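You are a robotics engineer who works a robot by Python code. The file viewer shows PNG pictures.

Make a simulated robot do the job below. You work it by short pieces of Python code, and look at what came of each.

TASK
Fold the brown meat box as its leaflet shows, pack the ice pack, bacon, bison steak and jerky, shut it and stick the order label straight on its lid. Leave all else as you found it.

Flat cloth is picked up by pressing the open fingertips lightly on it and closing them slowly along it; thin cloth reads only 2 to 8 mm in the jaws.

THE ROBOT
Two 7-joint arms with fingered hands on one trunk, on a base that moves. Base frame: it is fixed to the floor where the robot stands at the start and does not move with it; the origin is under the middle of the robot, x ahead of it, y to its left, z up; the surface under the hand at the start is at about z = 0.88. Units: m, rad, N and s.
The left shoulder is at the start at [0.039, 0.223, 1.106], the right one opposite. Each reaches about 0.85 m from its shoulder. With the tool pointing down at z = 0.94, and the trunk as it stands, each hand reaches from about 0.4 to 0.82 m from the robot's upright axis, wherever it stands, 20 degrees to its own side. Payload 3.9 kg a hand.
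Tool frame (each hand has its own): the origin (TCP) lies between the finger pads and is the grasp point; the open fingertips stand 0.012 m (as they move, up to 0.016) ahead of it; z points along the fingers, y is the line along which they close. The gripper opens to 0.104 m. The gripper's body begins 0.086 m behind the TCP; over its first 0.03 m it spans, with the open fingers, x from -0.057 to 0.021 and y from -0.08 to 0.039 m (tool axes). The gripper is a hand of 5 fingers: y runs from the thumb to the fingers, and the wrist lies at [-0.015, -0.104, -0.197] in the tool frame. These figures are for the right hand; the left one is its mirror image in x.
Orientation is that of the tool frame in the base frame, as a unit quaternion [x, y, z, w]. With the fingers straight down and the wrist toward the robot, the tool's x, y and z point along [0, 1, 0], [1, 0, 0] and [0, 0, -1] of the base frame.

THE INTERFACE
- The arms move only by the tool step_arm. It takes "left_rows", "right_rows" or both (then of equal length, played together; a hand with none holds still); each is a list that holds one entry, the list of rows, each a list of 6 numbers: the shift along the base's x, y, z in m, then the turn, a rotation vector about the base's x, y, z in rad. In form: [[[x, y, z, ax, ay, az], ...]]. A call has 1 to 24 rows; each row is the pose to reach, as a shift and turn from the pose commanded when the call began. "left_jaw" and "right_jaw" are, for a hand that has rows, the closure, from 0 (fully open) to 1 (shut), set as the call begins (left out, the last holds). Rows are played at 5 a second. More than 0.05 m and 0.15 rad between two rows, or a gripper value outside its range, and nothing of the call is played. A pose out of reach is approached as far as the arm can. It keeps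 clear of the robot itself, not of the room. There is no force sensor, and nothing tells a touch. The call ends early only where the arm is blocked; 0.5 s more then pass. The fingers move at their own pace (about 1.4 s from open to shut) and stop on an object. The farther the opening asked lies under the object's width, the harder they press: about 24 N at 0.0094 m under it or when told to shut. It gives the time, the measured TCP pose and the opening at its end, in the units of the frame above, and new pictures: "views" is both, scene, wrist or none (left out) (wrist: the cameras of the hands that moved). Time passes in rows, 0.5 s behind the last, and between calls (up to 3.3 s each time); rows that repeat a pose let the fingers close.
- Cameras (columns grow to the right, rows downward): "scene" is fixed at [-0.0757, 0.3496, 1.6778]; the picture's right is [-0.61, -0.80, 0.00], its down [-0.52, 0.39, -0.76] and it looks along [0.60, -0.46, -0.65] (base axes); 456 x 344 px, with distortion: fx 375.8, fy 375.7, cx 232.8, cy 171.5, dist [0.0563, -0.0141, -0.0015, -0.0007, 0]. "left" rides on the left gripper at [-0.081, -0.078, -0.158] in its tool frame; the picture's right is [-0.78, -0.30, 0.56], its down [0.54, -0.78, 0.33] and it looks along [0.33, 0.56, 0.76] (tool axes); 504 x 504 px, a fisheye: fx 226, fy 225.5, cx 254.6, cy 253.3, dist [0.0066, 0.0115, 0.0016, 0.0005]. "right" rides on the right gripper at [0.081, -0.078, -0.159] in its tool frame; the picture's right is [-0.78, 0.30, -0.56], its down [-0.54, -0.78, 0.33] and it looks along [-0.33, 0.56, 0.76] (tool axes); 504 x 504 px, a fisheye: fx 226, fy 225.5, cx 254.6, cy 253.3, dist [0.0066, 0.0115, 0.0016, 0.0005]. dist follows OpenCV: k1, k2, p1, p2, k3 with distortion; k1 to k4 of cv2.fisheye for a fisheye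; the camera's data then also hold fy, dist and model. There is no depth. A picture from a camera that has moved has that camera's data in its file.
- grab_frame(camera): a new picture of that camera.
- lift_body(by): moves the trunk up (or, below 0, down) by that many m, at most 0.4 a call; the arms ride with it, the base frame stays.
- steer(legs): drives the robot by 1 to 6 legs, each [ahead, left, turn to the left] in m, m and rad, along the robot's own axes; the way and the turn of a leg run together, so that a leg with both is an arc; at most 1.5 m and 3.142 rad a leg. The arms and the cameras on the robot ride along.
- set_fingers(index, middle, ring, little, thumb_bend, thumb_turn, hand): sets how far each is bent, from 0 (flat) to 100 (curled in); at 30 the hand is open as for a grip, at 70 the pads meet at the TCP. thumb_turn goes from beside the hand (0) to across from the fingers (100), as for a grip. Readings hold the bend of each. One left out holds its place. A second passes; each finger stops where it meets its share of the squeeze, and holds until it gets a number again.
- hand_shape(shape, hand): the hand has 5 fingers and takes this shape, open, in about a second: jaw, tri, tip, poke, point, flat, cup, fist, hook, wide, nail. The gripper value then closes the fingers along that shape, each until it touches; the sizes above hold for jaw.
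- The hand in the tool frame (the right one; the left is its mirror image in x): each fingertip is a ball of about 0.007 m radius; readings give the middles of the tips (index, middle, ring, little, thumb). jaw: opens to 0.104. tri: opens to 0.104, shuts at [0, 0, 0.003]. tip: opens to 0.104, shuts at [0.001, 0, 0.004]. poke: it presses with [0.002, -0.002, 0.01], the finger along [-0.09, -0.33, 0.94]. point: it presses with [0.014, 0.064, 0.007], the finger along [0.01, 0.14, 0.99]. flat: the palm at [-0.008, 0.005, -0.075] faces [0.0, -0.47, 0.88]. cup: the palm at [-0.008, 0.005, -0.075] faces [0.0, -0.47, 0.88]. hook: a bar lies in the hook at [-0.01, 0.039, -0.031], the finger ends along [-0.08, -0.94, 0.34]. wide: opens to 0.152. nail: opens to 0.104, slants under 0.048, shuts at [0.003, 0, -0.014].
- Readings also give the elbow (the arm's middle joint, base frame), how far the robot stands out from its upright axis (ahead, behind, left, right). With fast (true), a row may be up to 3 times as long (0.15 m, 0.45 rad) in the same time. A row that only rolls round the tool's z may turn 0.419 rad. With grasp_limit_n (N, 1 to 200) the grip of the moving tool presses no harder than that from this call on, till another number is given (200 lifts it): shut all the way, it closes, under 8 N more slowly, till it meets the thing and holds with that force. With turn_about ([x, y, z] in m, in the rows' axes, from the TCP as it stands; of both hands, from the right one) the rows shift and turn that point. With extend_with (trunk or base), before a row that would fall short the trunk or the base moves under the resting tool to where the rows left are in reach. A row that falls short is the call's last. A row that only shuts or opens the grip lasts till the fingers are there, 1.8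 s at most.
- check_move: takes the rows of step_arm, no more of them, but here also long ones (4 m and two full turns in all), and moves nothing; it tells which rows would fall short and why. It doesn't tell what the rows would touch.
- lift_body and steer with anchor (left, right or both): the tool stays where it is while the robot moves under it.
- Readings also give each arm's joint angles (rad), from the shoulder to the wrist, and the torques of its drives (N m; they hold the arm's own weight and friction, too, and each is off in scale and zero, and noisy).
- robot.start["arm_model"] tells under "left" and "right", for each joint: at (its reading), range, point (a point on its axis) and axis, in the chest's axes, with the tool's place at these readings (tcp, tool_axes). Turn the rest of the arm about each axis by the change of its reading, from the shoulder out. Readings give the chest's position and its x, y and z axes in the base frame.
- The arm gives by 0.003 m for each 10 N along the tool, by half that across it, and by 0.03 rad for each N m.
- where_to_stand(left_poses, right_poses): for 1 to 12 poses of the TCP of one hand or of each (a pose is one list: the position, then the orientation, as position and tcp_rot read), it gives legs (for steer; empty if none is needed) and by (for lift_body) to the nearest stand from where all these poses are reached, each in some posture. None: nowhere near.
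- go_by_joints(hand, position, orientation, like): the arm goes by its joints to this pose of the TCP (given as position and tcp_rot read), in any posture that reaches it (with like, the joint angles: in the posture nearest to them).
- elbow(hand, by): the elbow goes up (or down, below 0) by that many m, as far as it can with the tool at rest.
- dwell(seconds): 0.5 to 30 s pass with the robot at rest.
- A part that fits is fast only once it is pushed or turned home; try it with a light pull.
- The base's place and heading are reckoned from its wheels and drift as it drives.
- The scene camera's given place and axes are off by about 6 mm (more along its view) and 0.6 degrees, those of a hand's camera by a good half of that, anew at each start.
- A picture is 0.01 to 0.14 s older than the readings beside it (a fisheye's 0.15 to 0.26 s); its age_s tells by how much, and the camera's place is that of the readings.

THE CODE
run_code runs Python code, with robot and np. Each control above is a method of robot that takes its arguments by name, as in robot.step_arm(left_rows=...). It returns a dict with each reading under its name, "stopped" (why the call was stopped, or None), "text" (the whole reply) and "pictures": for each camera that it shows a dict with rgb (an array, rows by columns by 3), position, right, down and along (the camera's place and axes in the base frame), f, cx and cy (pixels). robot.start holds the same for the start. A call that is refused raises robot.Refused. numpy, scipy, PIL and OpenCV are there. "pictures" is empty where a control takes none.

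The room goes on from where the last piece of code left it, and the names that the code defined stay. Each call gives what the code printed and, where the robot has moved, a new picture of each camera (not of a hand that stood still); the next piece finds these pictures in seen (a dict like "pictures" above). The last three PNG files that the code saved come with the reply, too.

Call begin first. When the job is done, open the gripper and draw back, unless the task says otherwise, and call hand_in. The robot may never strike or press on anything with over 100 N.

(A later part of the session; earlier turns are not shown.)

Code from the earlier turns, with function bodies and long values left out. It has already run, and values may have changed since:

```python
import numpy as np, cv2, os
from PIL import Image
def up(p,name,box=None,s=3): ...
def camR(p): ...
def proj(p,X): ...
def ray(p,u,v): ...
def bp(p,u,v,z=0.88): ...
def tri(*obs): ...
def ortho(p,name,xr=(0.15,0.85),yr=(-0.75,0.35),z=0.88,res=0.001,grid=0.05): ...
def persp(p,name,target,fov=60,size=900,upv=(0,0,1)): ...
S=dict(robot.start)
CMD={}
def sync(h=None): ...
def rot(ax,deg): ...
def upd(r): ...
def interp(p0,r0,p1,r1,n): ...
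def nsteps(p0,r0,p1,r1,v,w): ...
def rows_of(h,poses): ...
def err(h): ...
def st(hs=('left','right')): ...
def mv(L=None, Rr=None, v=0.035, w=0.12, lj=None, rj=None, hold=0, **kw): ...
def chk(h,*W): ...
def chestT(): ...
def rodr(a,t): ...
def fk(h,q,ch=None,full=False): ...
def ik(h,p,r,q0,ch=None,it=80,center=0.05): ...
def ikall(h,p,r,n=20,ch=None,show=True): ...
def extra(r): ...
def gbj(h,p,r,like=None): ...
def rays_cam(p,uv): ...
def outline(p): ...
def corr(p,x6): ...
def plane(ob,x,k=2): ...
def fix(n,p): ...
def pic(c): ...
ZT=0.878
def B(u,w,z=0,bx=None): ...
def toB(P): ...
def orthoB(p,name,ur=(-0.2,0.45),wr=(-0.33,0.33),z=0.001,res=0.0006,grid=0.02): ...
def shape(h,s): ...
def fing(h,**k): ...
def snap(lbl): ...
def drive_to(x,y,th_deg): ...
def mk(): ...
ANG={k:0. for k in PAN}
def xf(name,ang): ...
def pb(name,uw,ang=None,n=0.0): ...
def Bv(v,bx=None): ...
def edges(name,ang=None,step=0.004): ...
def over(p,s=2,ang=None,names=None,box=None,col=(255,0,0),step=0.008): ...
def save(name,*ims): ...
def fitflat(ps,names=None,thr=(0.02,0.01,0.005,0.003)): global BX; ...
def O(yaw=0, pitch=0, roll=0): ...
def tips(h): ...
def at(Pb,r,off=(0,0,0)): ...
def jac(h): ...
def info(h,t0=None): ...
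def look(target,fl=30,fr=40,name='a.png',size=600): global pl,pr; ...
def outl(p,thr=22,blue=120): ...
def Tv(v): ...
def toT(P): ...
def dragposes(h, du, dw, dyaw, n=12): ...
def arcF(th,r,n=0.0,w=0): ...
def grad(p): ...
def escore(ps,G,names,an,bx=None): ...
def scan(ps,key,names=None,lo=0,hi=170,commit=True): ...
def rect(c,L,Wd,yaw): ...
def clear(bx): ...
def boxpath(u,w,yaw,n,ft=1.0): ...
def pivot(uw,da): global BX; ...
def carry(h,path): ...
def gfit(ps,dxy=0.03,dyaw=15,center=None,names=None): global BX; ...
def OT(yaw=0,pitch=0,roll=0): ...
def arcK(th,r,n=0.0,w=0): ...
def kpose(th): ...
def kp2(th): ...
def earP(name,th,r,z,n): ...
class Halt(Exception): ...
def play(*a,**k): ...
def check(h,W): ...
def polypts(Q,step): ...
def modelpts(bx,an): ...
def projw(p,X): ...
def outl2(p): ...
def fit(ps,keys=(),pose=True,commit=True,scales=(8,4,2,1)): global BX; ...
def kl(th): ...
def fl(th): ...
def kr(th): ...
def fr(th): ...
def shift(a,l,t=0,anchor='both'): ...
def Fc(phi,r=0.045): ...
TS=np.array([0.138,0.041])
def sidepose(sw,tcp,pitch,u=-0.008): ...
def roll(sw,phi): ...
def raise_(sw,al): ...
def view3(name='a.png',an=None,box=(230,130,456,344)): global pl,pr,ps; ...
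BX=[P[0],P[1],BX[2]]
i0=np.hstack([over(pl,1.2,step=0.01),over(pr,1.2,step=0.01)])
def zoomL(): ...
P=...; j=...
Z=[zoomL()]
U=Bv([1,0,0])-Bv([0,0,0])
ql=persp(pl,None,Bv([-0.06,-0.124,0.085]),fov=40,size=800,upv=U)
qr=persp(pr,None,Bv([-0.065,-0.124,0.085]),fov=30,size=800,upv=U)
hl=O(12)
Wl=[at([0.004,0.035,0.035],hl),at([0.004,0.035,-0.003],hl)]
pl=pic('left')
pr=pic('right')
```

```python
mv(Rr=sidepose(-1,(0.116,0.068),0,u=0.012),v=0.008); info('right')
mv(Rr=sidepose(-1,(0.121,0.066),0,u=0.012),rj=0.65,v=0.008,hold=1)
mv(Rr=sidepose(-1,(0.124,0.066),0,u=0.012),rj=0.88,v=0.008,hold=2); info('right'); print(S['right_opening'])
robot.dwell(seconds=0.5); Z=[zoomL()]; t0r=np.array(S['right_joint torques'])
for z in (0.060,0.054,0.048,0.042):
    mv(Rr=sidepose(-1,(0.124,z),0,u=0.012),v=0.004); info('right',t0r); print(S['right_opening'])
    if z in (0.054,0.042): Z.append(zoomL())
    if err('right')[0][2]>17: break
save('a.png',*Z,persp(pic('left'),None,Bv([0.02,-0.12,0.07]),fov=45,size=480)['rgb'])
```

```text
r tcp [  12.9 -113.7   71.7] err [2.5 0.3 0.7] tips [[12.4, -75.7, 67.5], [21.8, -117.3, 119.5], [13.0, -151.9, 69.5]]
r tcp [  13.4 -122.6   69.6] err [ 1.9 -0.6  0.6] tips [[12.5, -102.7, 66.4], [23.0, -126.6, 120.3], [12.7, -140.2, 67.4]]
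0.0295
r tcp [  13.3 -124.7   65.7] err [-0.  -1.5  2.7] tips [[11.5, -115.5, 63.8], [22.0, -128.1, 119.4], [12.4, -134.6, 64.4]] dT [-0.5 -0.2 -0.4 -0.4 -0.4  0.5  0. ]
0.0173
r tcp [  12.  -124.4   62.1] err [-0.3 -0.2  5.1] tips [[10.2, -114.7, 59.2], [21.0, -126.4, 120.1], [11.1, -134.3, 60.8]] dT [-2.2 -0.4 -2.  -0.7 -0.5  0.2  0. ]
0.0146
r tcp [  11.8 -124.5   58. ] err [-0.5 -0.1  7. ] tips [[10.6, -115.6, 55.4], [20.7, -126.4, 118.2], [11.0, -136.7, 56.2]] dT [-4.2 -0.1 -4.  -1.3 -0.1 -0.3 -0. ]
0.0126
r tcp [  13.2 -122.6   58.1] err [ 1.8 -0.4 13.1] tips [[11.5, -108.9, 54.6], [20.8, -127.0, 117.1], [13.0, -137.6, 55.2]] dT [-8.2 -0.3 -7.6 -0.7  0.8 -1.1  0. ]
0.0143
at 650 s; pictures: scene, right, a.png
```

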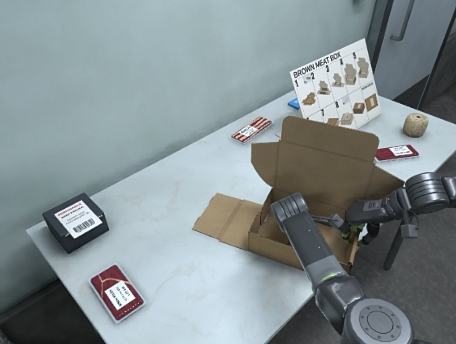

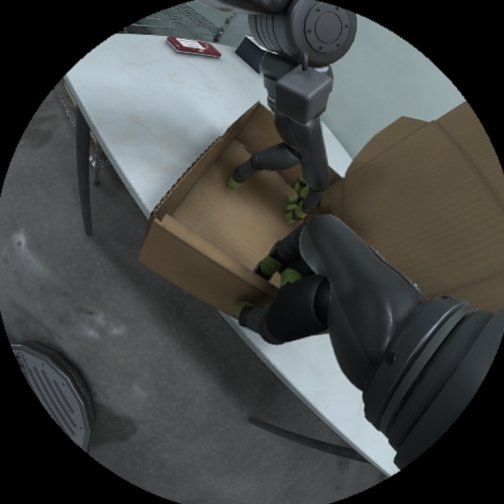

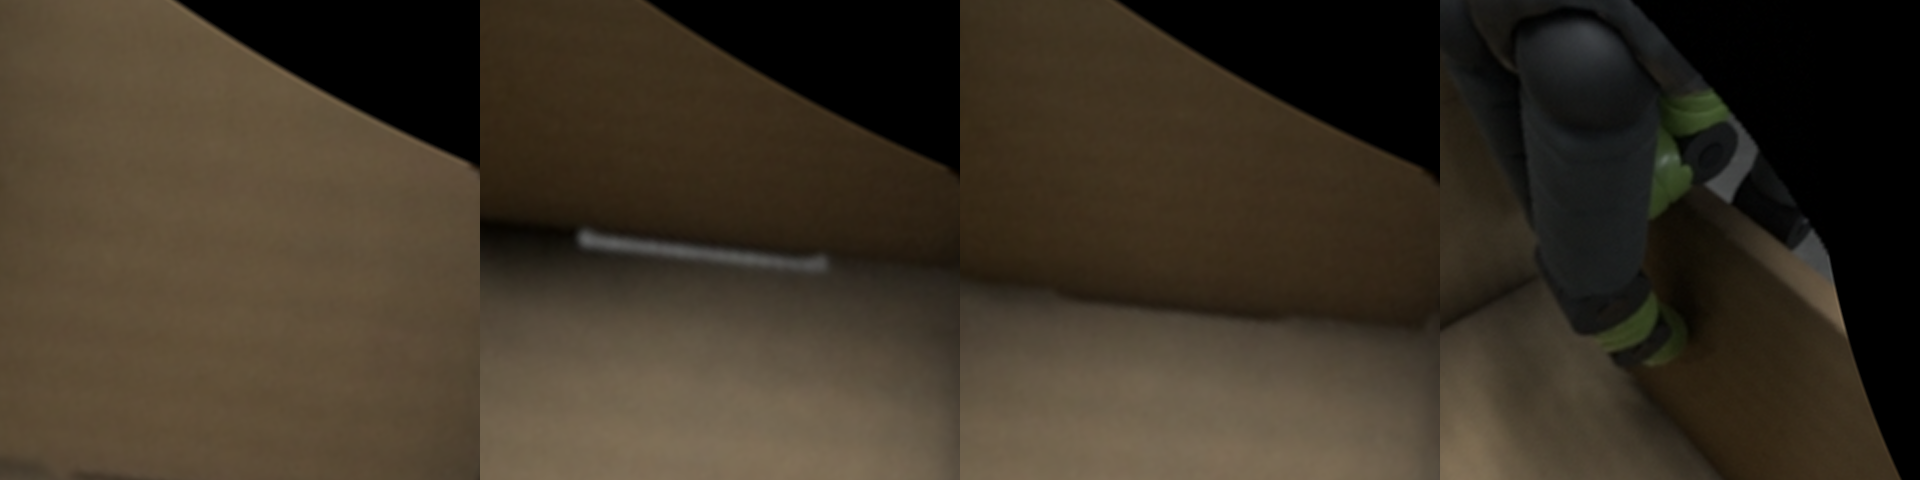

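```python
mv(Rr=sidepose(-1,(0.124,0.056),0,u=0.012),v=0.004)
mv(Rr=(None,None),rj=1,hold=4); info('right',t0r); print(S['right_opening']); Z=[zoomL()]
for z in (0.048,0.042,0.036,0.030):
    mv(Rr=sidepose(-1,(0.124,z),0,u=0.012),v=0.004); info('right',t0r); print(S['right_opening'])
    if z in (0.042,0.030): Z.append(zoomL())
    if err('right')[0][2]>27: break
save('a.png',*Z,persp(pic('right'),None,Bv([-0.06,-0.124,0.085]),fov=30,size=480,upv=U)['rgb'])
```

```text
r tcp [  13.4 -123.3   59.9] err [ 1.3 -0.9  0.9] tips [[11.6, -116.9, 57.8], [21.9, -121.2, 108.1], [14.3, -134.5, 58.0]] dT [-0.3  0.4 -0.   0.6 -0.   0.1  0.1]
0.0095
r tcp [  14.1 -122.8   57.4] err [ 2.1 -1.3  6.4] tips [[12.4, -116.4, 55.4], [22.4, -118.4, 109.6], [15.0, -134.0, 55.4]] dT [-5.5 -1.  -4.3 -0.3  0.4 -0.3  0. ]
0.0096
r tcp [  14.  -122.7   57. ] err [ 2.1 -1.2 12. ] tips [[12.3, -116.4, 55.0], [22.3, -118.5, 109.2], [14.9, -133.9, 55.0]] dT [-8.5 -0.8 -7.4 -0.1  1.2 -1.  -0.1]
0.0093
r tcp [  13.6 -122.2   57.4] err [ 2.4 -0.6 18.4] tips [[11.9, -116.9, 55.4], [22.0, -118.3, 110.1], [14.5, -133.4, 55.3]] dT [-12.4  -1.7 -11.2   0.3   2.2  -1.8  -0.1]
0.0094
r tcp [  13.9 -121.4   55.8] err [ 3.2 -0.4 22.8] tips [[11.6, -115.9, 54.2], [22.9, -118.5, 109.7], [13.2, -134.5, 53.5]] dT [-15.4  -1.2 -14.   -0.4   2.   -2.1  -0.2]
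0.0103
at 656 s; pictures: scene, right, a.png
```

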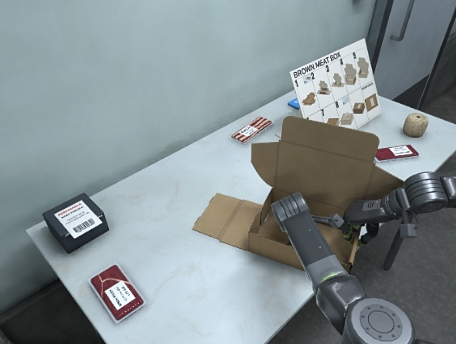

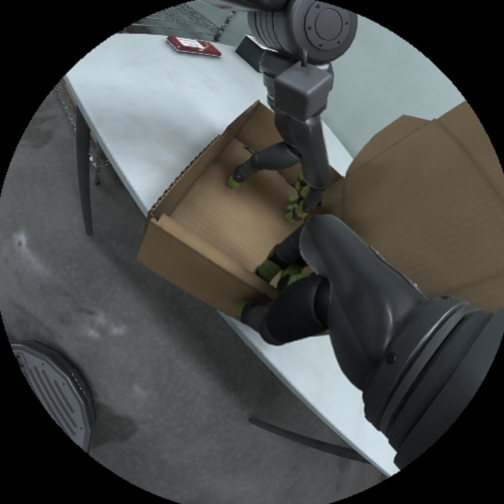

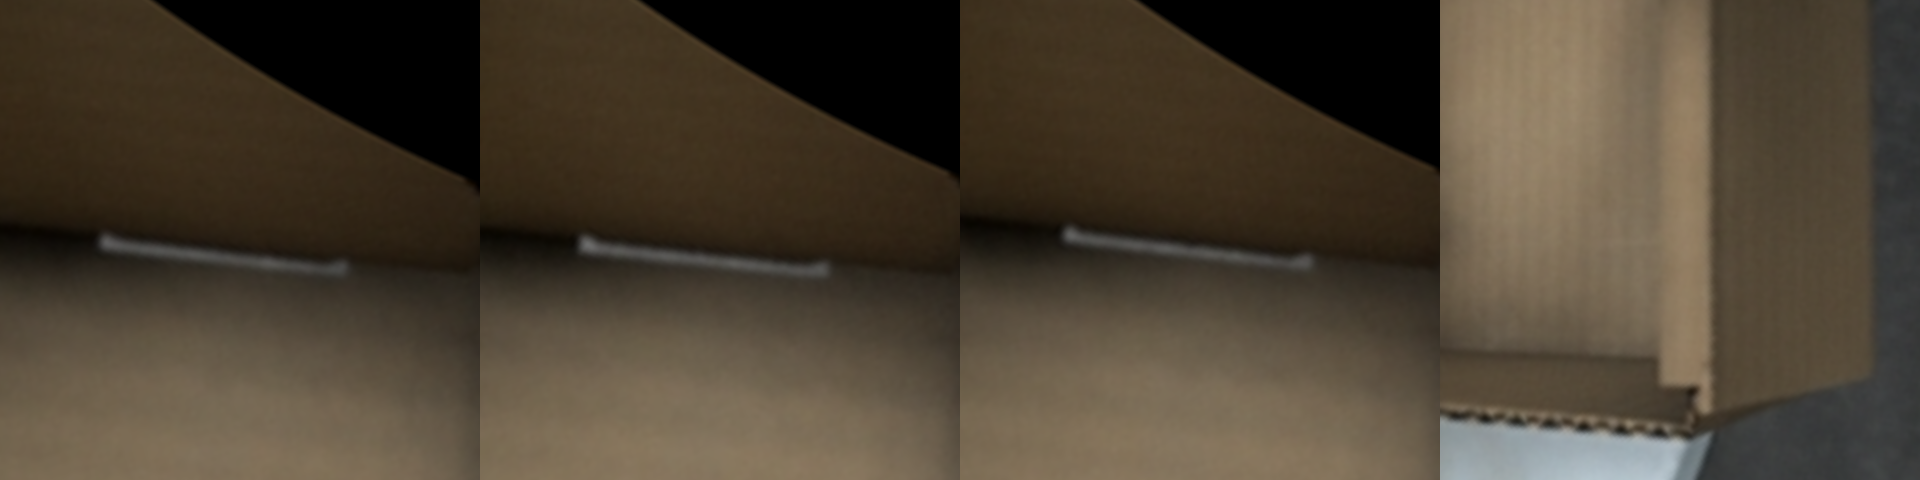

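```python
Z=[]
mv(Rr=(None,None),rj=0.9,hold=3); info('right',t0r); print(S['right_opening']); Z.append(zoomL())
mv(Rr=(None,None),rj=0.75,hold=3); info('right',t0r); print(S['right_opening']); Z.append(zoomL())
Z.append(persp(pic('right'),None,Bv([-0.06,-0.124,0.085]),fov=30,size=480,upv=U)['rgb'])
mv(Rr=sidepose(-1,(0.122,0.068),0,u=0.012),v=0.004); info('right',t0r); robot.dwell(seconds=0.5); Z.append(zoomL())
save('a.png',*Z)
```

```text
r tcp [  13.2 -119.8   48.6] err [ 4.3  1.  15.6] tips [[11.0, -114.9, 46.1], [21.0, -118.4, 99.0], [12.8, -135.9, 46.0]] dT [-11.4  -0.1 -10.2   0.1   2.6  -2.    0.2]
0.0124
r tcp [  11.8 -119.3   41.9] err [4.  2.4 8.9] tips [[11.0, -99.6, 37.4], [19.8, -124.7, 92.2], [12.4, -143.1, 39.0]] dT [-6.6  1.  -5.9  0.4  1.4 -1.9 -0.1]
0.0269
r tcp [  14.4 -120.6   71. ] err [ 2.4 -1.4  0. ] tips [[13.7, -100.8, 66.7], [23.6, -125.0, 117.1], [14.6, -140.8, 67.6]] dT [ 1.8 -0.1  1.4 -1.1 -1.   0.8  0. ]
at 663 s; pictures: scene, right, a.png
```

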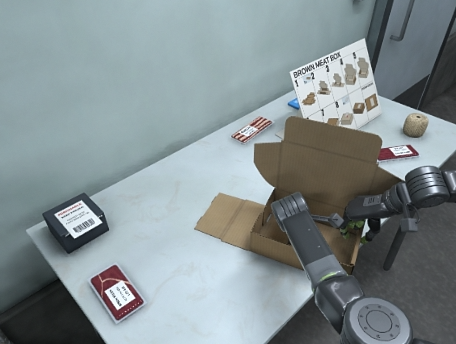

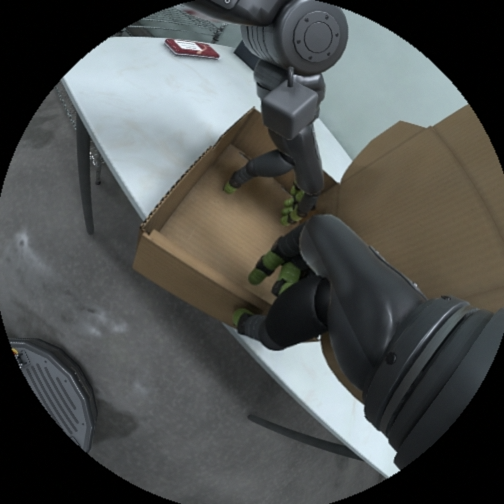

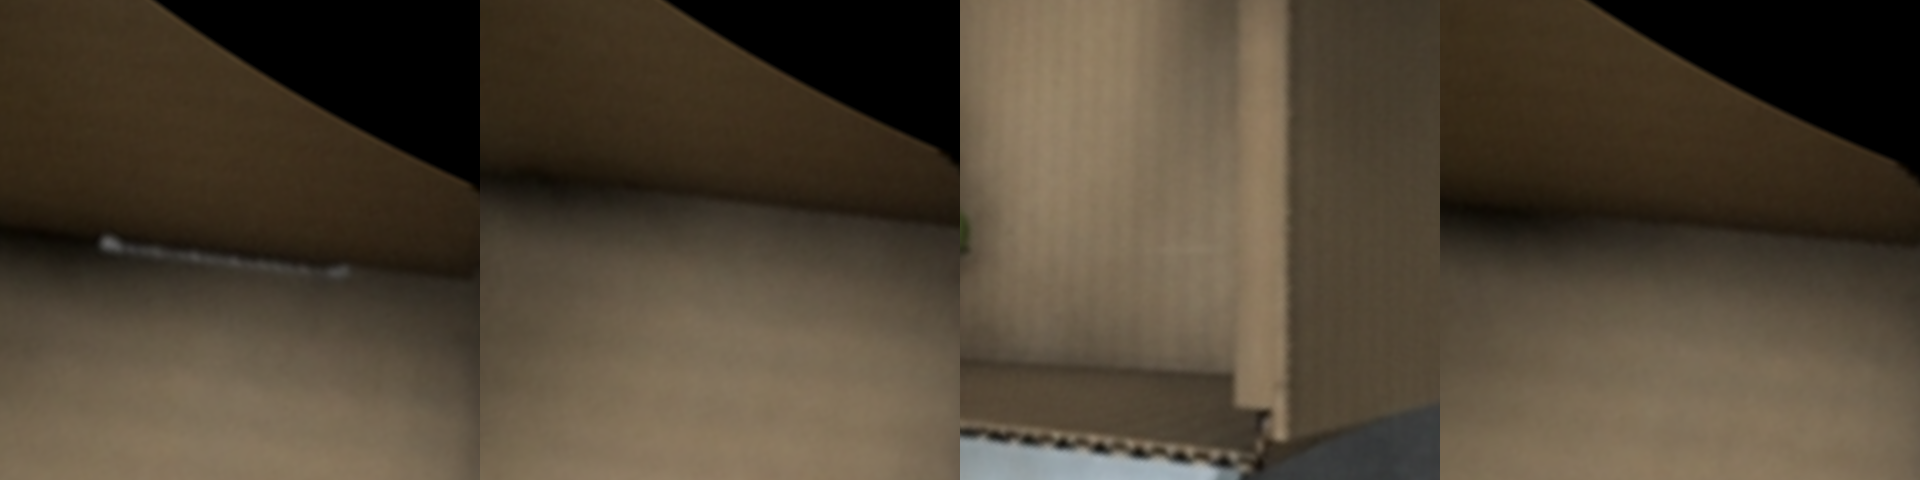

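```python
mv(Rr=(None,None),rj=0.5,hold=2); mv(Rr=[sidepose(-1,(0.124,0.12),0,u=0.005),sidepose(-1,(0.16,0.15),0,u=-0.01)],v=0.015)
mv(L=(CMD['left'][0]+[0,0,0.06],None),v=0.02); robot.dwell(seconds=3)
pl=pic('left'); pr=pic('right'); ANG.update(Sr=90,Mr=90,Ir=90); fit([pl,pr],['D'],scales=(4,2,1))
save('a.png',over(pl,1.3,step=0.012),persp(pl,None,Bv([0,-0.12,0.03]),fov=55,size=655)['rgb'],over(pr,1.3,step=0.012))
```

```text
fit [  0.3205  -0.1935 -61.9815] {'D': 0.8} n 976 rms 0.54
at 671 s; pictures: scene, right, left, a.png
```

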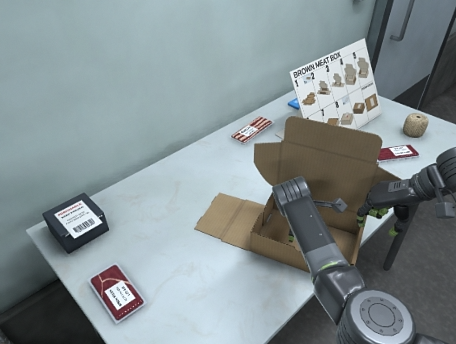

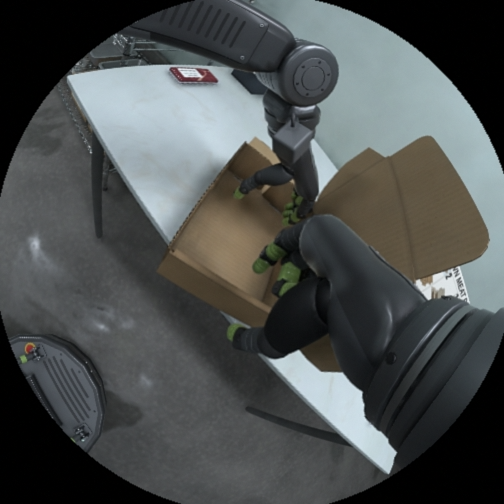

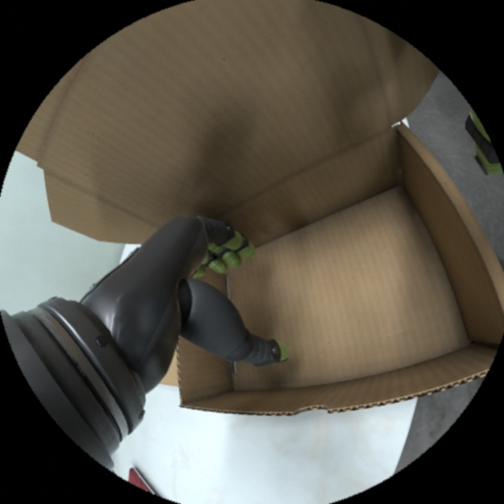

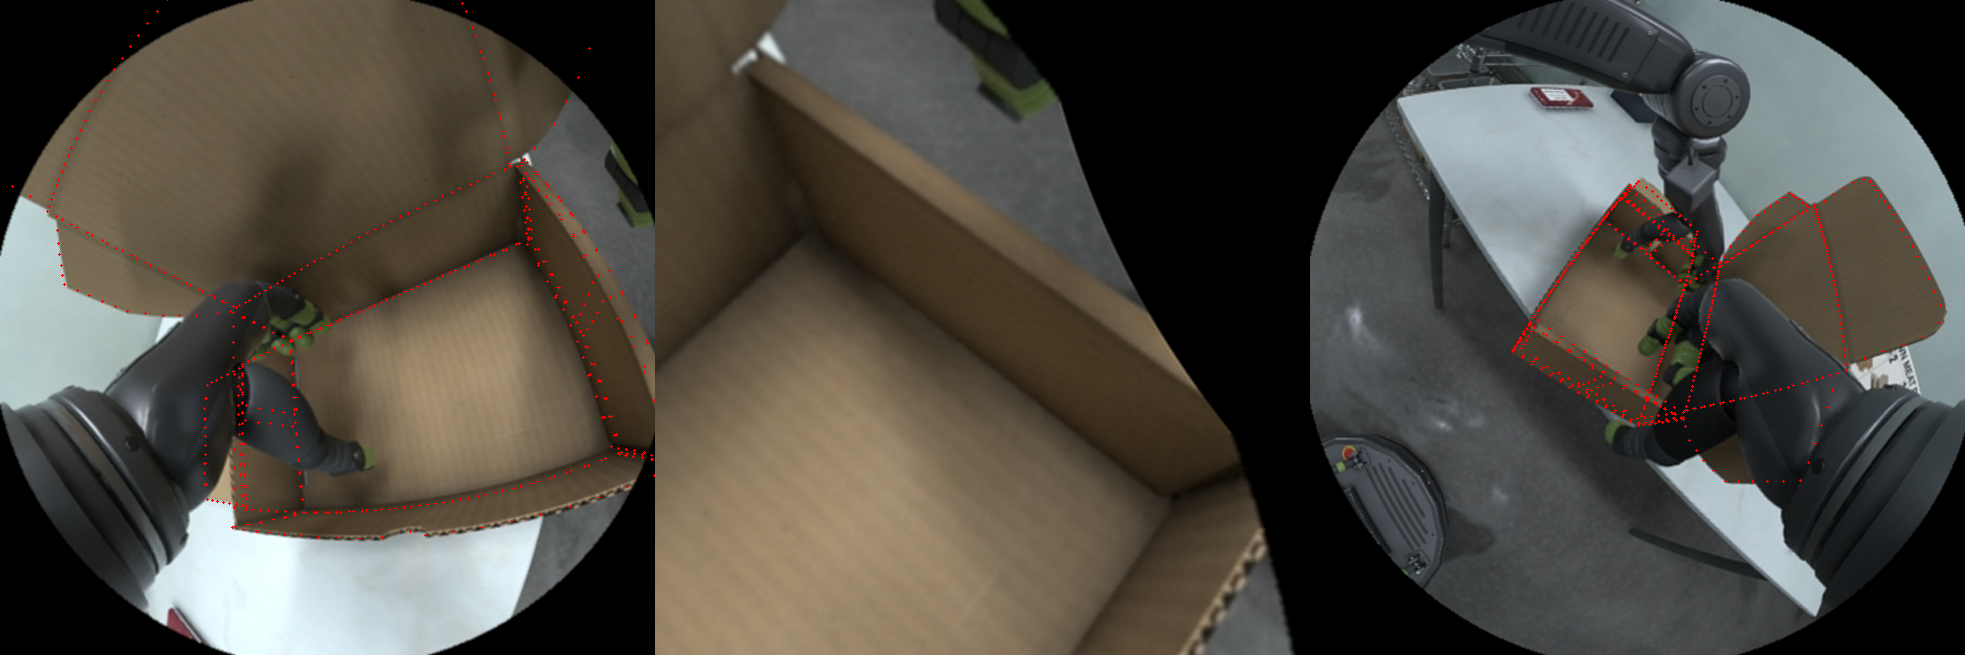

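```python
PALM=np.array([-0.012,0.022,-0.064])
shape('right','flat'); rp=O(90,23)
Wr=[at([0.012,-0.123,0.115],rp,PALM)]; check('right',Wr); mv(Rr=Wr)
mv(L=at([0.004,0.04,0.002],hl),v=0.015); t0r=np.array(S['right_joint torques'])
for z in (0.100,0.092,0.084,0.076,0.068,0.062):
    mv(Rr=at([0.012,-0.123,z],rp,PALM),v=0.005); info('right',t0r)
    if err('right')[0][2]>19: break
robot.dwell(seconds=2); pl1=pic('left'); pr1=pic('right')
mv(Rr=at([0.012,-0.123,0.125],rp,PALM),v=0.01); mv(L=(CMD['left'][0]+[0,0,0.05],None),v=0.02)
pl=pic('left'); pr=pic('right')
save('a.png',over(pl1,1.2,names=[]),over(pr1,1.2,names=[]),over(pl,1.2,step=0.012))
```

```text
r tcp [   0.5 -116.9   35.1] err [1.5 0.2 2.6] tips [[-10.6, -37.3, 94.8], [11.1, -26.6, 94.7], [-39.7, -83.1, 100.8]] dT [-0.   0.7  0.3  0.6 -0.2 -0.1  0.1]
r tcp [  -0.9 -116.8   27. ] err [0.9 1.4 2.5] tips [[-11.9, -37.2, 86.7], [9.8, -26.6, 86.6], [-42.2, -83.8, 92.5]] dT [-0.5  0.3 -0.5  0.1 -0.1 -0.2  0. ]
r tcp [  -0.8 -117.6   23. ] err [0.2 1.  6.5] tips [[-11.3, -38.4, 83.3], [10.4, -27.8, 83.1], [-40.1, -83.4, 90.2]] dT [-4.1  1.7 -5.1 -0.9  1.  -1.1 -0.3]
r tcp [  -2.3 -116.3   24.2] err [ 0.7  2.9 15.7] tips [[-12.1, -37.3, 84.9], [9.7, -26.7, 84.5], [-41.2, -83.4, 91.3]] dT [ -7.9   2.3 -10.   -2.2   1.7  -2.   -0.6]
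r tcp [  -3.2 -116.    22.5] err [ 0.5  3.8 22. ] tips [[-12.9, -37.7, 84.1], [8.8, -27.0, 83.6], [-39.5, -83.2, 90.4]] dT [-12.1   2.8 -14.6  -3.5   2.6  -2.7  -0.9]
at 686 s; pictures: scene, right, left, a.png
```

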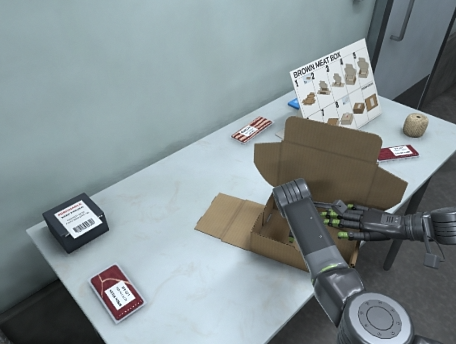

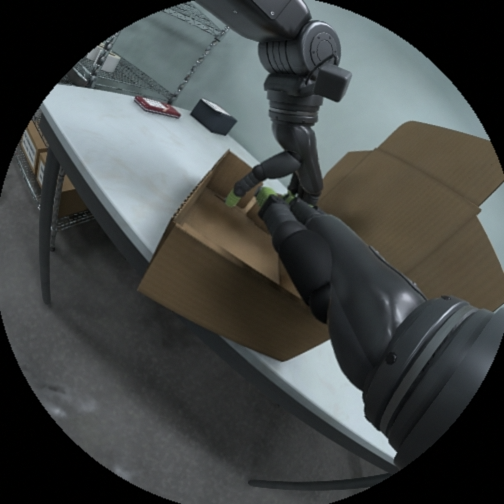

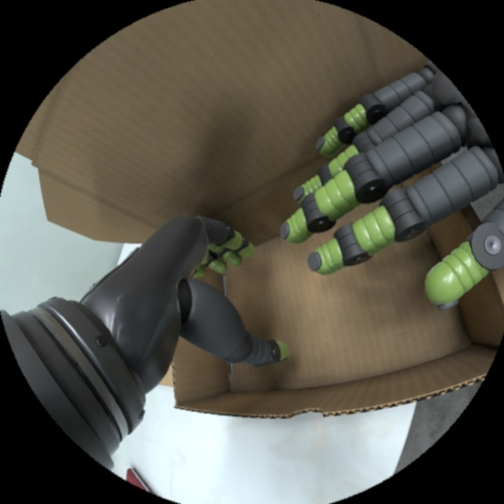

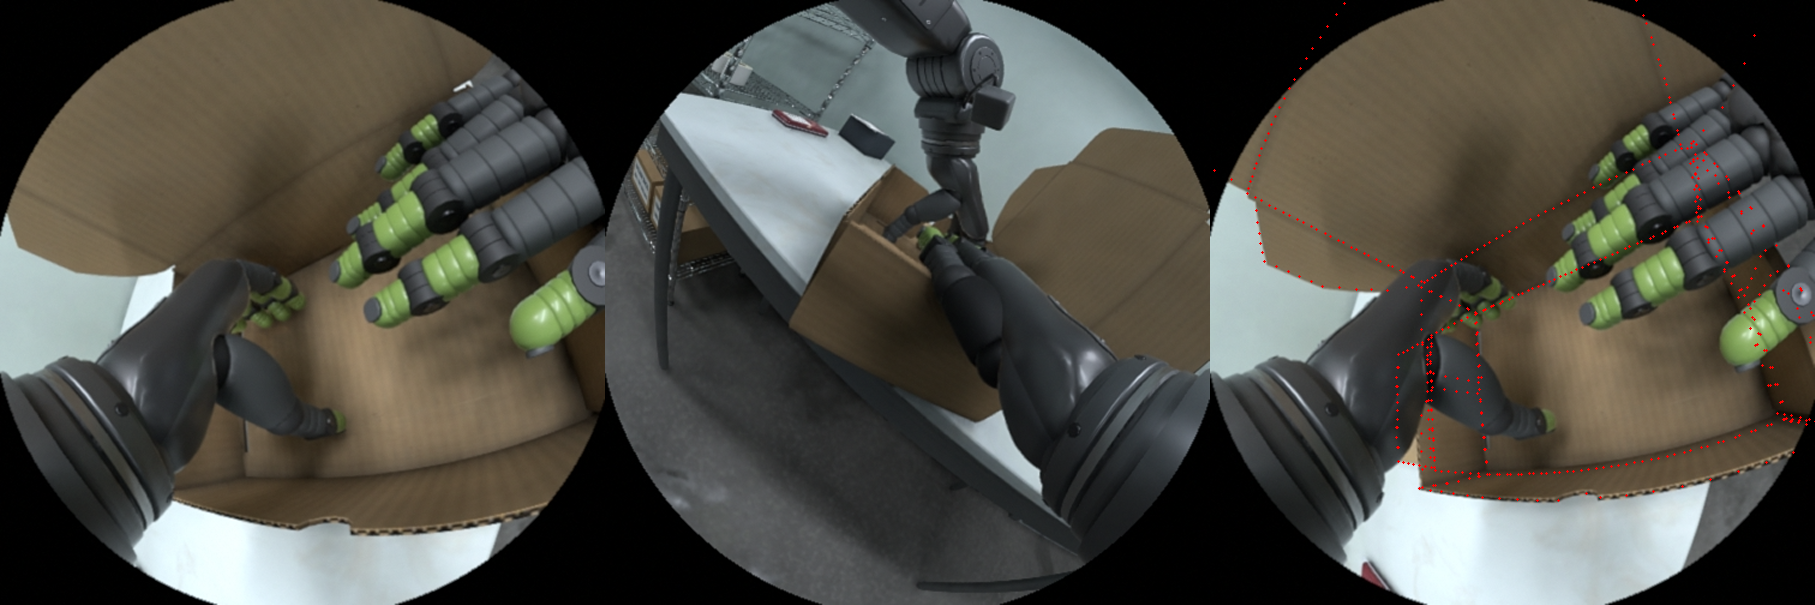

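```python
Wr=[at([0.012,-0.24,0.15],rp,PALM),(Tv([-0.08,-0.36,0.12]),OT(45))]; check('right',Wr); mv(Rr=Wr); shape('right','jaw')
mv(L=(CMD['left'][0]+[0,0,0.07],None),v=0.025)
mv(L=at([-0.085,0.045,0.13],O(-4)),lj=0.5)
shift(0.01,0.01,0.22,anchor='left'); st()
pl=pic('left'); pr=pic('right'); fit([pl,pr],['D'],scales=(4,2,1)); gl=O(-4)
mv(L=[at([-0.087,0.045,0.125],gl),at([-0.087,0.045,0.055],gl)],v=0.02); mv(L=(None,None),lj=1,hold=4)
pl=pic('left'); pr=pic('right'); fit([pl,pr],['D'],scales=(6,3,2,1))
PATH=boxpath(0.105,-0.035,58,32,1.0)
print([clear(b) for b in PATH[::8]])
W=carry('left',PATH); check('left',W)
play(L=W); BX=PATH[-1]; st()
pl=pic('left'); pr=pic('right'); gfit([pl,pr],0.015,10); print(toT([BX[0],BX[1],ZT])); save('a.png',over(pl,1.3,step=0.012),over(pr,1.3,step=0.012))
```

```text
None ['cut short: leg 1'] [-0.3526, -0.2754, 0.047]
left [0.3225, -0.0972, 1.0173] err [2.2 0.1 9.3] [-0.2 -0.6  0.2] open 0.052 q [1.74, 0.19, -1.42, 0.32, 2.0, -1.39, -1.08] el [-0.0112, 0.0104, 1.1713]
right [0.2123, -0.4473, 0.9982] err [0. 0. 0.] [0. 0. 0.] open 0.0983 q [1.72, 0.86, -1.5, 1.49, 1.85, -1.1, -0.41] el [-0.0746, -0.7187, 1.1548]
fit [  0.3272  -0.213  -51.9313] {'D': 3.1} n 684 rms 0.8
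fit [  0.3292  -0.2138 -51.0517] {'D': 2.0} n 906 rms 0.67
[{'steak': 0.177, 'leaflet': 0.273, 'bacon': 0.302, 'printer': 0.232, 'jerky': 0.286}, {'steak': 0.132, 'leaflet': 0.224, 'bacon': 0.367, 'printer': 0.233, 'jerky': 0.234}, {'steak': 0.131, 'leaflet': 0.165, 'bacon': 0.32, 'printer': 0.342, 'jerky': 0.267}, {'steak': 0.252, 'leaflet': 0.206, 'bacon': 0.258, 'printer': 0.438, 'jerky': 0.298}]
left [0.2412, -0.2527, 0.9419] err [0.5 0.4 8.9] [ 0.9  0.3 -0.2] open 0.0 q [1.7, -0.13, -1.72, 0.9, 1.12, -1.78, 1.97] el [-0.0118, -0.0993, 1.1599]
right [0.2119, -0.4477, 0.9978] err [-0.4 -0.4 -0.4] [0. 0. 0.] open 0.098 q [1.7, 0.85, -1.51, 1.49, 1.85, -1.09, -0.42] el [-0.0778, -0.7159, 1.1582]
fit [ 0.3173 -0.1919 66.2498] {} n 882 rms 0.66
[ 0.10277886 -0.03340495  0.        ]
at 709 s; pictures: scene, right, left, a.png
```

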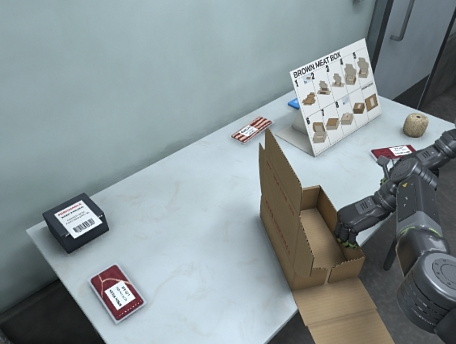

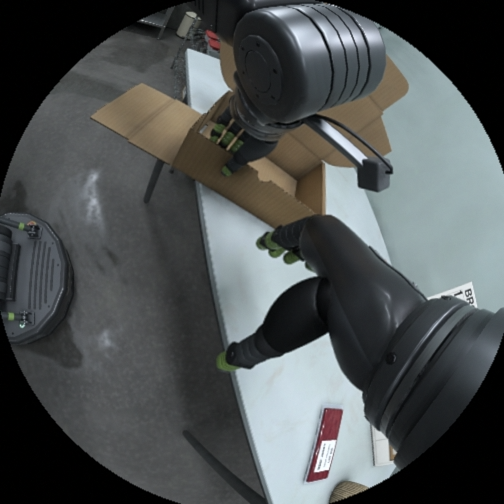

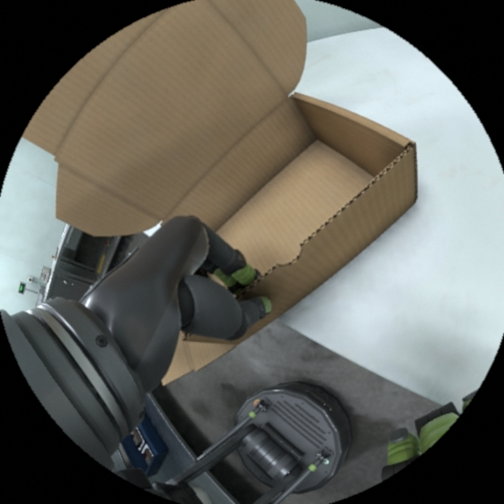

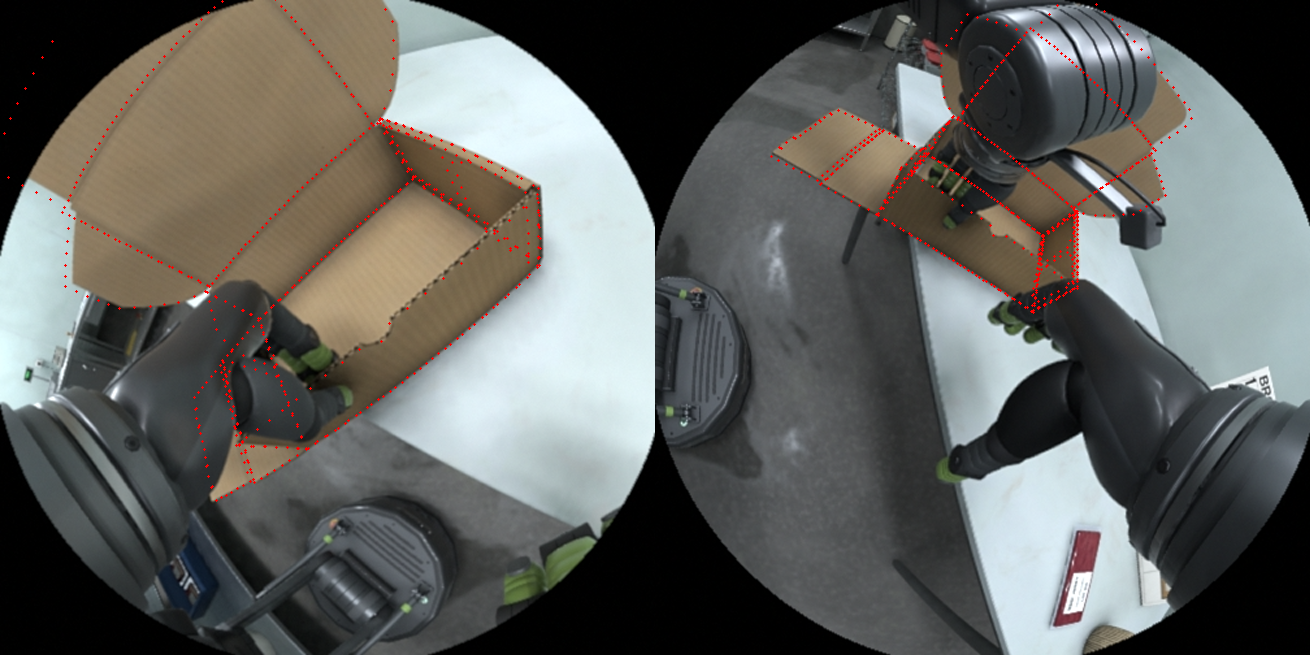

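```python
def shift(a,l,t=0,anchor='both'):
    r=upd(robot.steer(legs=[[a,l,t]],anchor=anchor) if anchor else robot.steer(legs=[[a,l,t]])); sync()
    print(r['stopped'],extra(r),S['robot x, y, heading'])
mv(L=(None,None),lj=0.5,hold=4); sync('left'); mv(L=(CMD['left'][0]+[0,0,0.075],None),v=0.02)
Wl=[at([-0.12,0.15,0.14],OT(10)),(Tv([-0.13,0.18,0.08]),OT(-40))]; check('left',Wl); mv(L=Wl)
x0,y0,t0_=S['robot x, y, heading']; print(toT([x0,y0,ZT]),np.degrees(t0_)-6.3)
mv(Rr=(Tv([0.02,-0.34,0.14]),OT(45)))
t=Tv([-0.57,-0.02,0]); drive_to(t[0],t[1],6.3+11); info('left'); info('right')
hr=O(-12); Wr=[at([-0.05,-0.04,0.14],hr),at([0.004,-0.035,0.12],hr)]; check('right',Wr); mv(Rr=Wr,rj=0.2); robot.dwell(seconds=0.5)
pl=pic('left'); pr=pic('right'); gfit([pl,pr],0.012,8); fit([pl,pr],['D'],scales=(2,1)); fit([pl,pr],['K','F'],pose=False,scales=(2,1)); scan([pr,pl],'Kl',lo=70,hi=120); scan([pr,pl],'Fl',lo=70,hi=120)
print(toT([BX[0],BX[1],ZT])); save('a.png',over(pl,1.6,step=0.012),over(pr,1.6,step=0.012))
```

```text
[-0.57225937 -0.04286236  0.        ] -3.6070983628851305
None [] [-0.351, -0.2467, 0.293]
l tcp [142.9 428.2  80.9] err [0. 0. 0.] tips [[139.9, 394.5, 77.7], [156.3, 396.6, 76.8], [139.1, 461.1, 77.3]]
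r tcp [-122.8  -39.5  140.6] err [0. 0. 0.] tips [[-65.3, -34.5, 137.5], [-63.6, -51.1, 136.4], [-183.2, -38.6, 138.8]]
fit [ 0.3171 -0.1955 66.7079] {} n 859 rms 0.66
fit [ 0.317  -0.1955 66.7572] {'D': -0.4} n 927 rms 0.66
fit [ 0.317  -0.1955 66.7572] {'K': 90.0, 'F': 89.1} n 926 rms 0.66
Kl [(np.float64(87.0), np.float64(92.2)), (np.float64(91.0), np.float64(85.7)), (np.float64(72.0), np.float64(54.7))]
Fl [(np.float64(91.0), np.float64(86.2)), (np.float64(73.0), np.float64(48.4))]
[ 0.10205532 -0.03696297  0.        ]
at 722 s; pictures: scene, right, left, a.png
```

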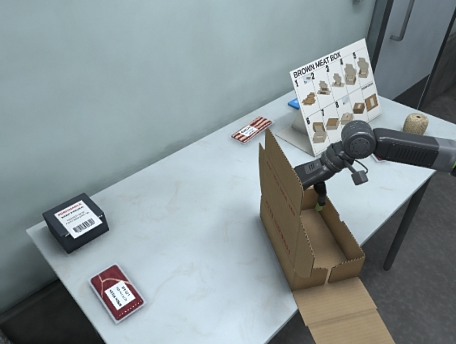

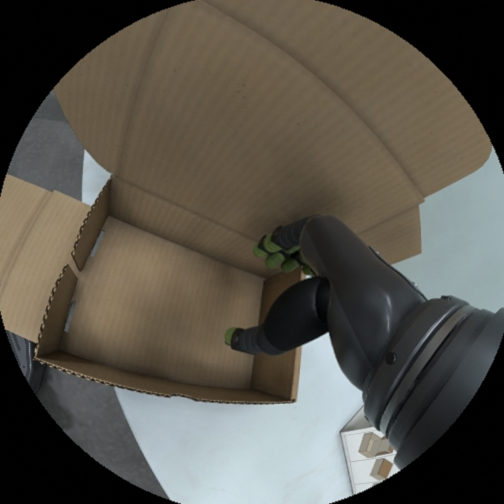

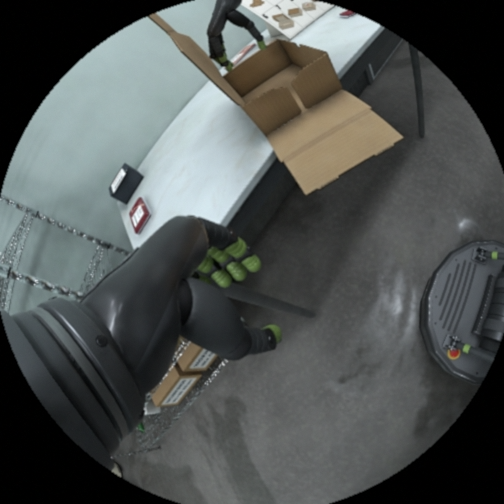

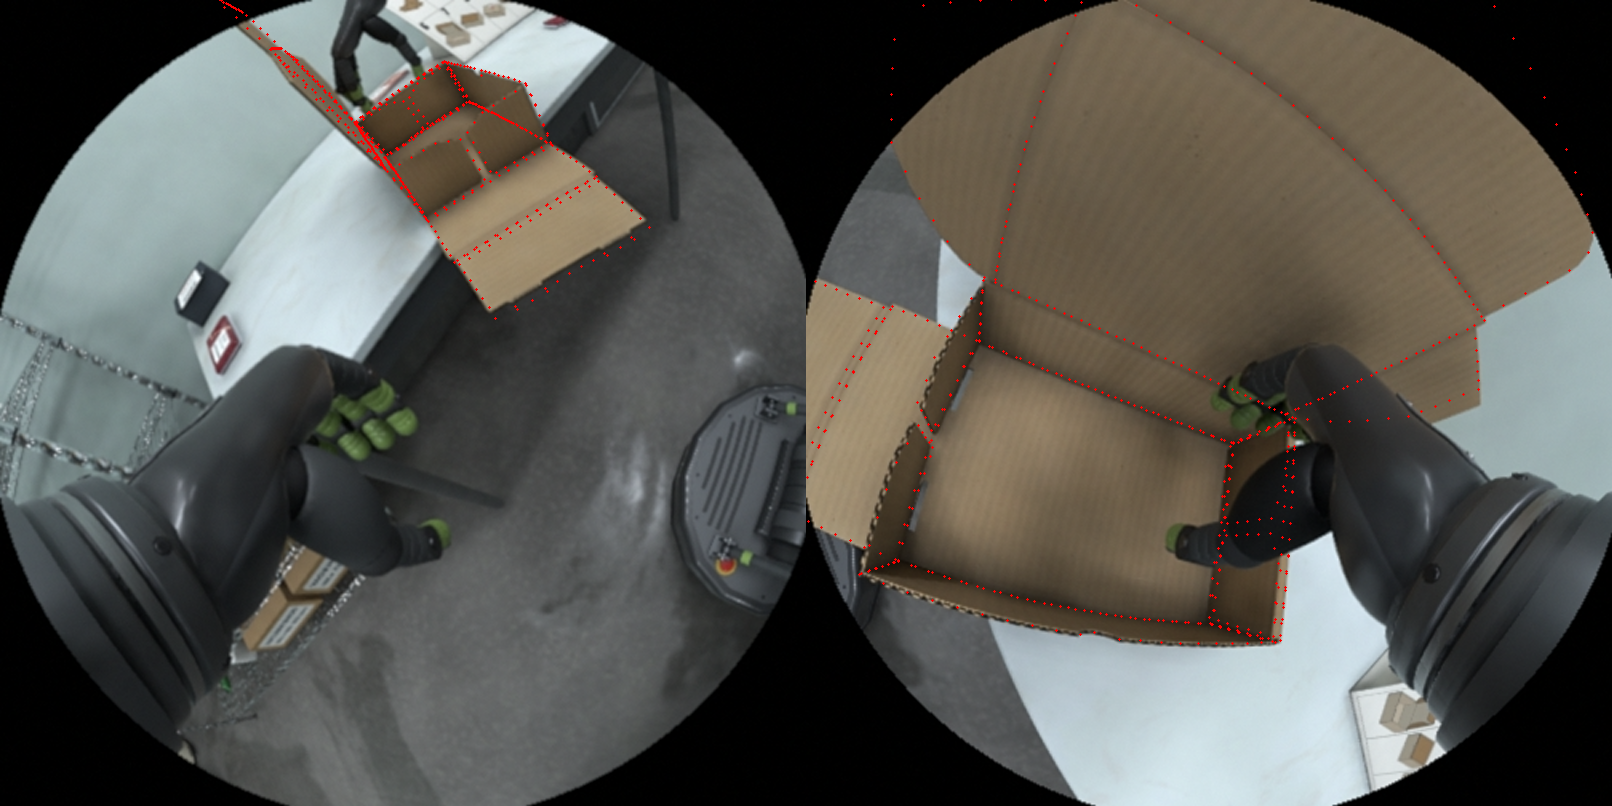

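```python
print(BX, ANG)
st()
```

```text
[0.3169951074010662, -0.19554078100557656, 66.75721388327587] {'floor': 0.0, 'F': 89.0654050528256, 'K': 90.01297443281081, 'D': -0.36702861955569704, 'T': 0.0, 'Fl': 91.0, 'Kl': 87.0, 'Sl': -2.6100138391363235, 'Ml': 0.0, 'Il': 0.0, 'Dl': 1.0284307717915204, 'Fr': 90, 'Kr': 90, 'Sr': 90, 'Mr': 90, 'Ir': 90, 'Dr': 0.0}
left [-0.0173, 0.1123, 0.9578] err [-0.2  1.  -1.1] [0. 0. 0.] open 0.0507 q [1.68, 1.3, -1.59, 2.14, 1.44, -0.96, 0.27] el [-0.381, 0.3016, 1.1498]
right [0.3526, -0.2024, 0.9974] err [ 1.6 -0.  -0.6] [-0.3 -0.  -0.1] open 0.0869 q [1.69, 0.44, -1.5, 0.88, 1.69, -1.05, -0.24] el [0.0651, -0.4797, 1.1613]
at 722 s; pictures: none, as the robot has not moved
```

```python
view3('a.png')
print(Fc, TS, [Fc(a) for a in (45,70,90,180)])
```

```text
<function Fc at 0x7fcfe27cd8a0> [0.138 0.041] [array([0.09936537, 0.13015092]), array([0.08427698, 0.1150822 ]), array([0.07755025, 0.09944975]), array([0.1115, 0.0405])]
at 722 s; pictures: a.png
```

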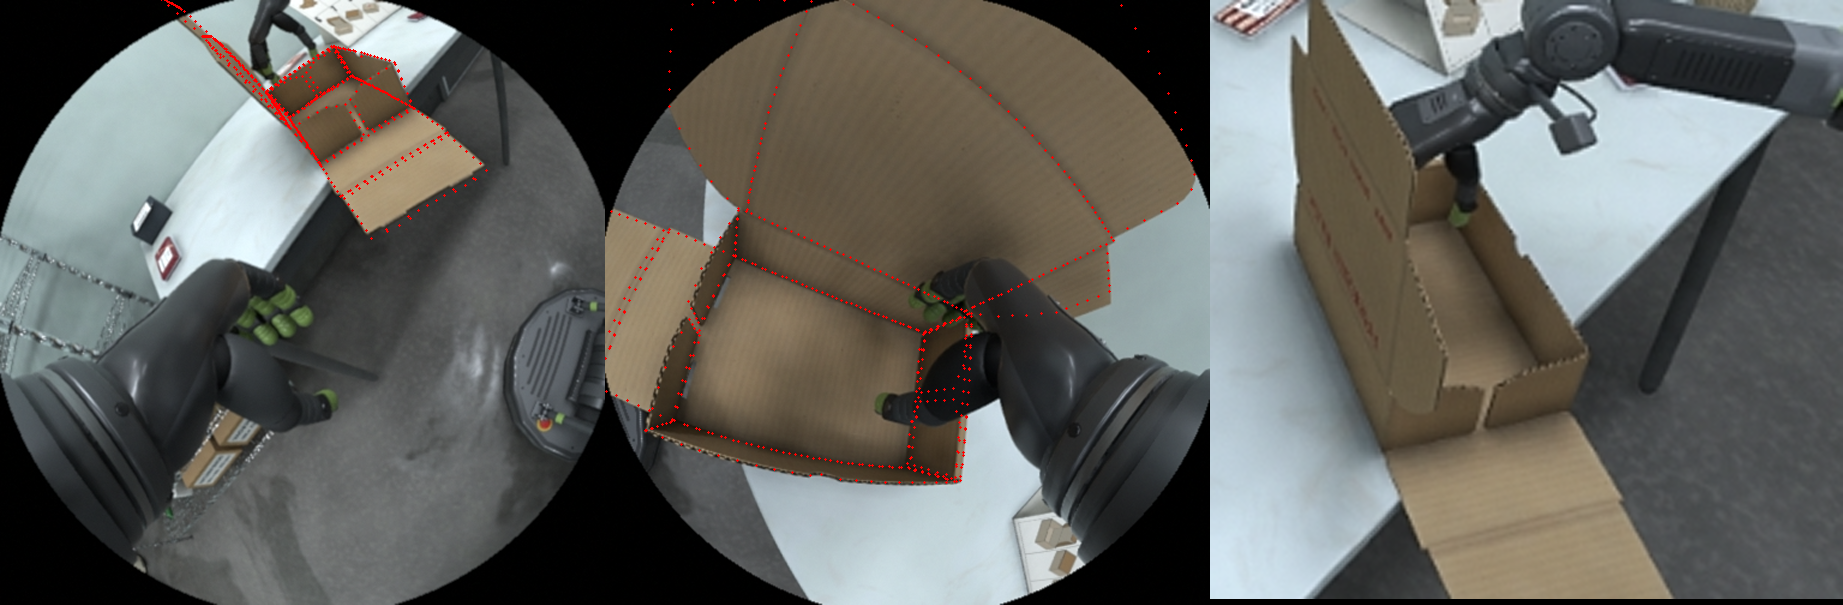

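View /workdir/runs/start0/a.png

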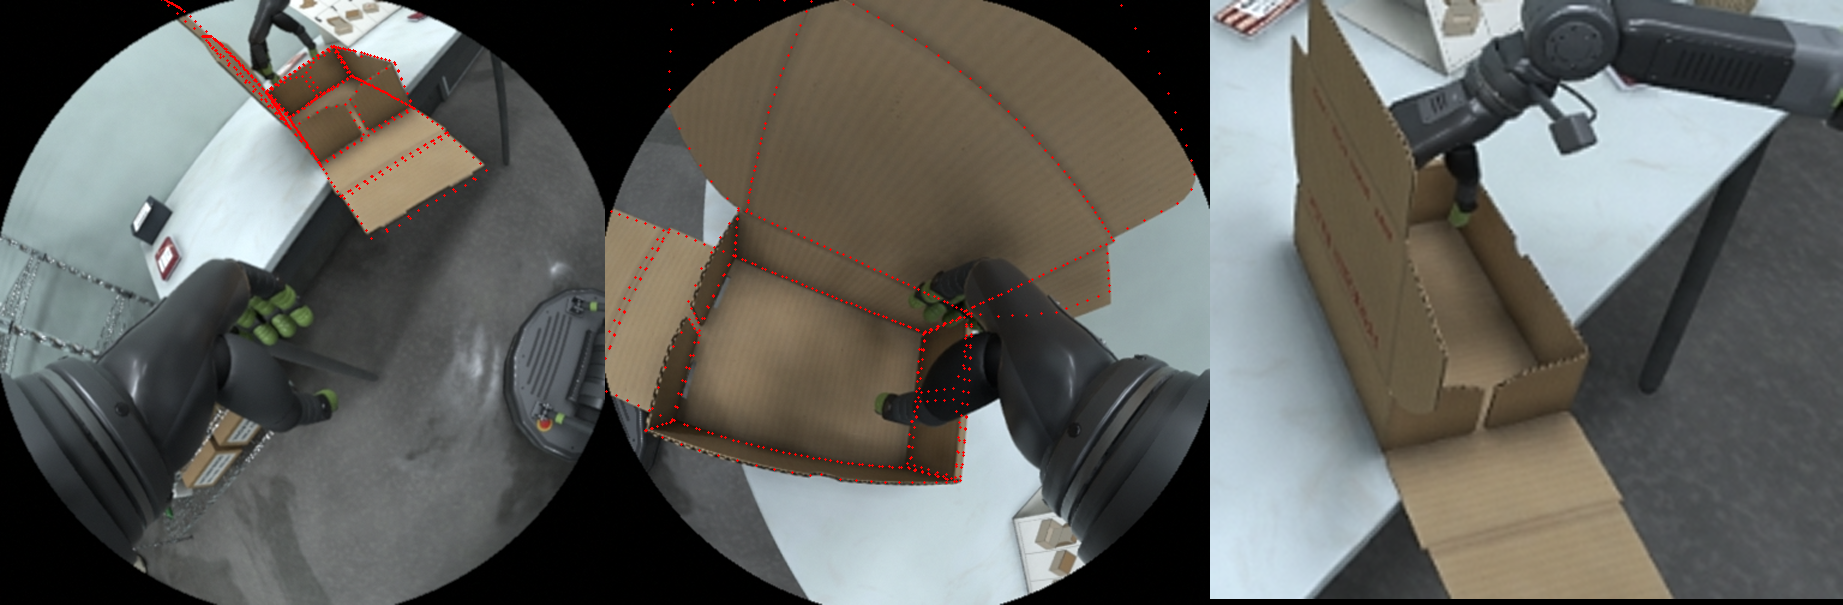

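```python
sw=1
hr=O(-12)
appr=[at([0.06,sw*0.385,-0.04],O(-90*sw,50)), sidepose(sw,(0.355,-0.075),95), raise_(sw,-10)[0]]
a1=raise_(sw,0)[1]
rais=[raise_(sw,a)[0] for a in np.linspace(-5,a1,16)]
rol=[roll(sw,ph)[0] for ph in (70,88,100,112,125,138,150,160,170,180)]
lock=[sidepose(sw,(0.11,0.115),5,u=0.012),sidepose(sw,(0.116,0.068),0,u=0.012),sidepose(sw,(0.124,0.03),0,u=0.012)]
for nm,W in (('appr',appr),('rais',appr+rais),('roll',appr+rais[::3]+rol+lock)):
    try: check('left',W); print(nm,'ok')
    except Halt as e: print(nm,e)
print(toB(CMD['left'][0]), toB(CMD['right'][0]))
```

```text
appr ok
rais ok
roll ok
[0.15009452 0.42806827 0.0809    ] [ 0.00714205 -0.03390916  0.12      ]
at 722 s; pictures: scene
```

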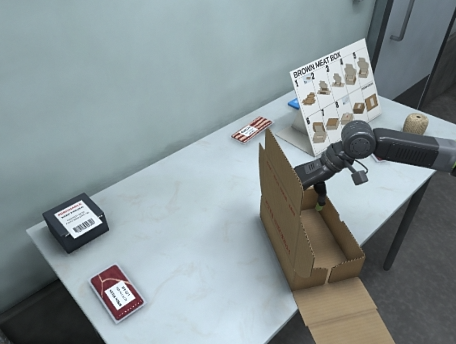

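```python
t0=S['time'] if 'time' in S else None
mv(Rr=[at([0.004,-0.035,0.03],hr)],v=0.02)
mv(Rr=[at([0.004,-0.035,-0.003],hr)],v=0.008)
print(err('right'))
mv(L=appr,lj=0.2,v=0.03)
st()
view3('a.png')
```

```text
(array([ 1.8,  3.5, 19.4]), array([ 0.1, -0.8, -0.4]))
left [0.0702, -0.0956, 0.804] err [ 0.9  2.3 -1.7] [-0.1 -0.2  0.2] open 0.0835 q [0.5, 0.41, -1.34, 1.14, -2.33, -1.36, 2.96] el [-0.2966, 0.1193, 0.871]
right [0.3524, -0.2029, 0.894] err [ 1.7  2.8 19. ] [ 0.3 -0.6 -0. ] open 0.0845 q [1.52, 0.44, -1.54, 0.85, 1.7, -0.86, -0.32] el [0.061, -0.4773, 1.1147]
at 730 s; pictures: scene, right, left, a.png
```

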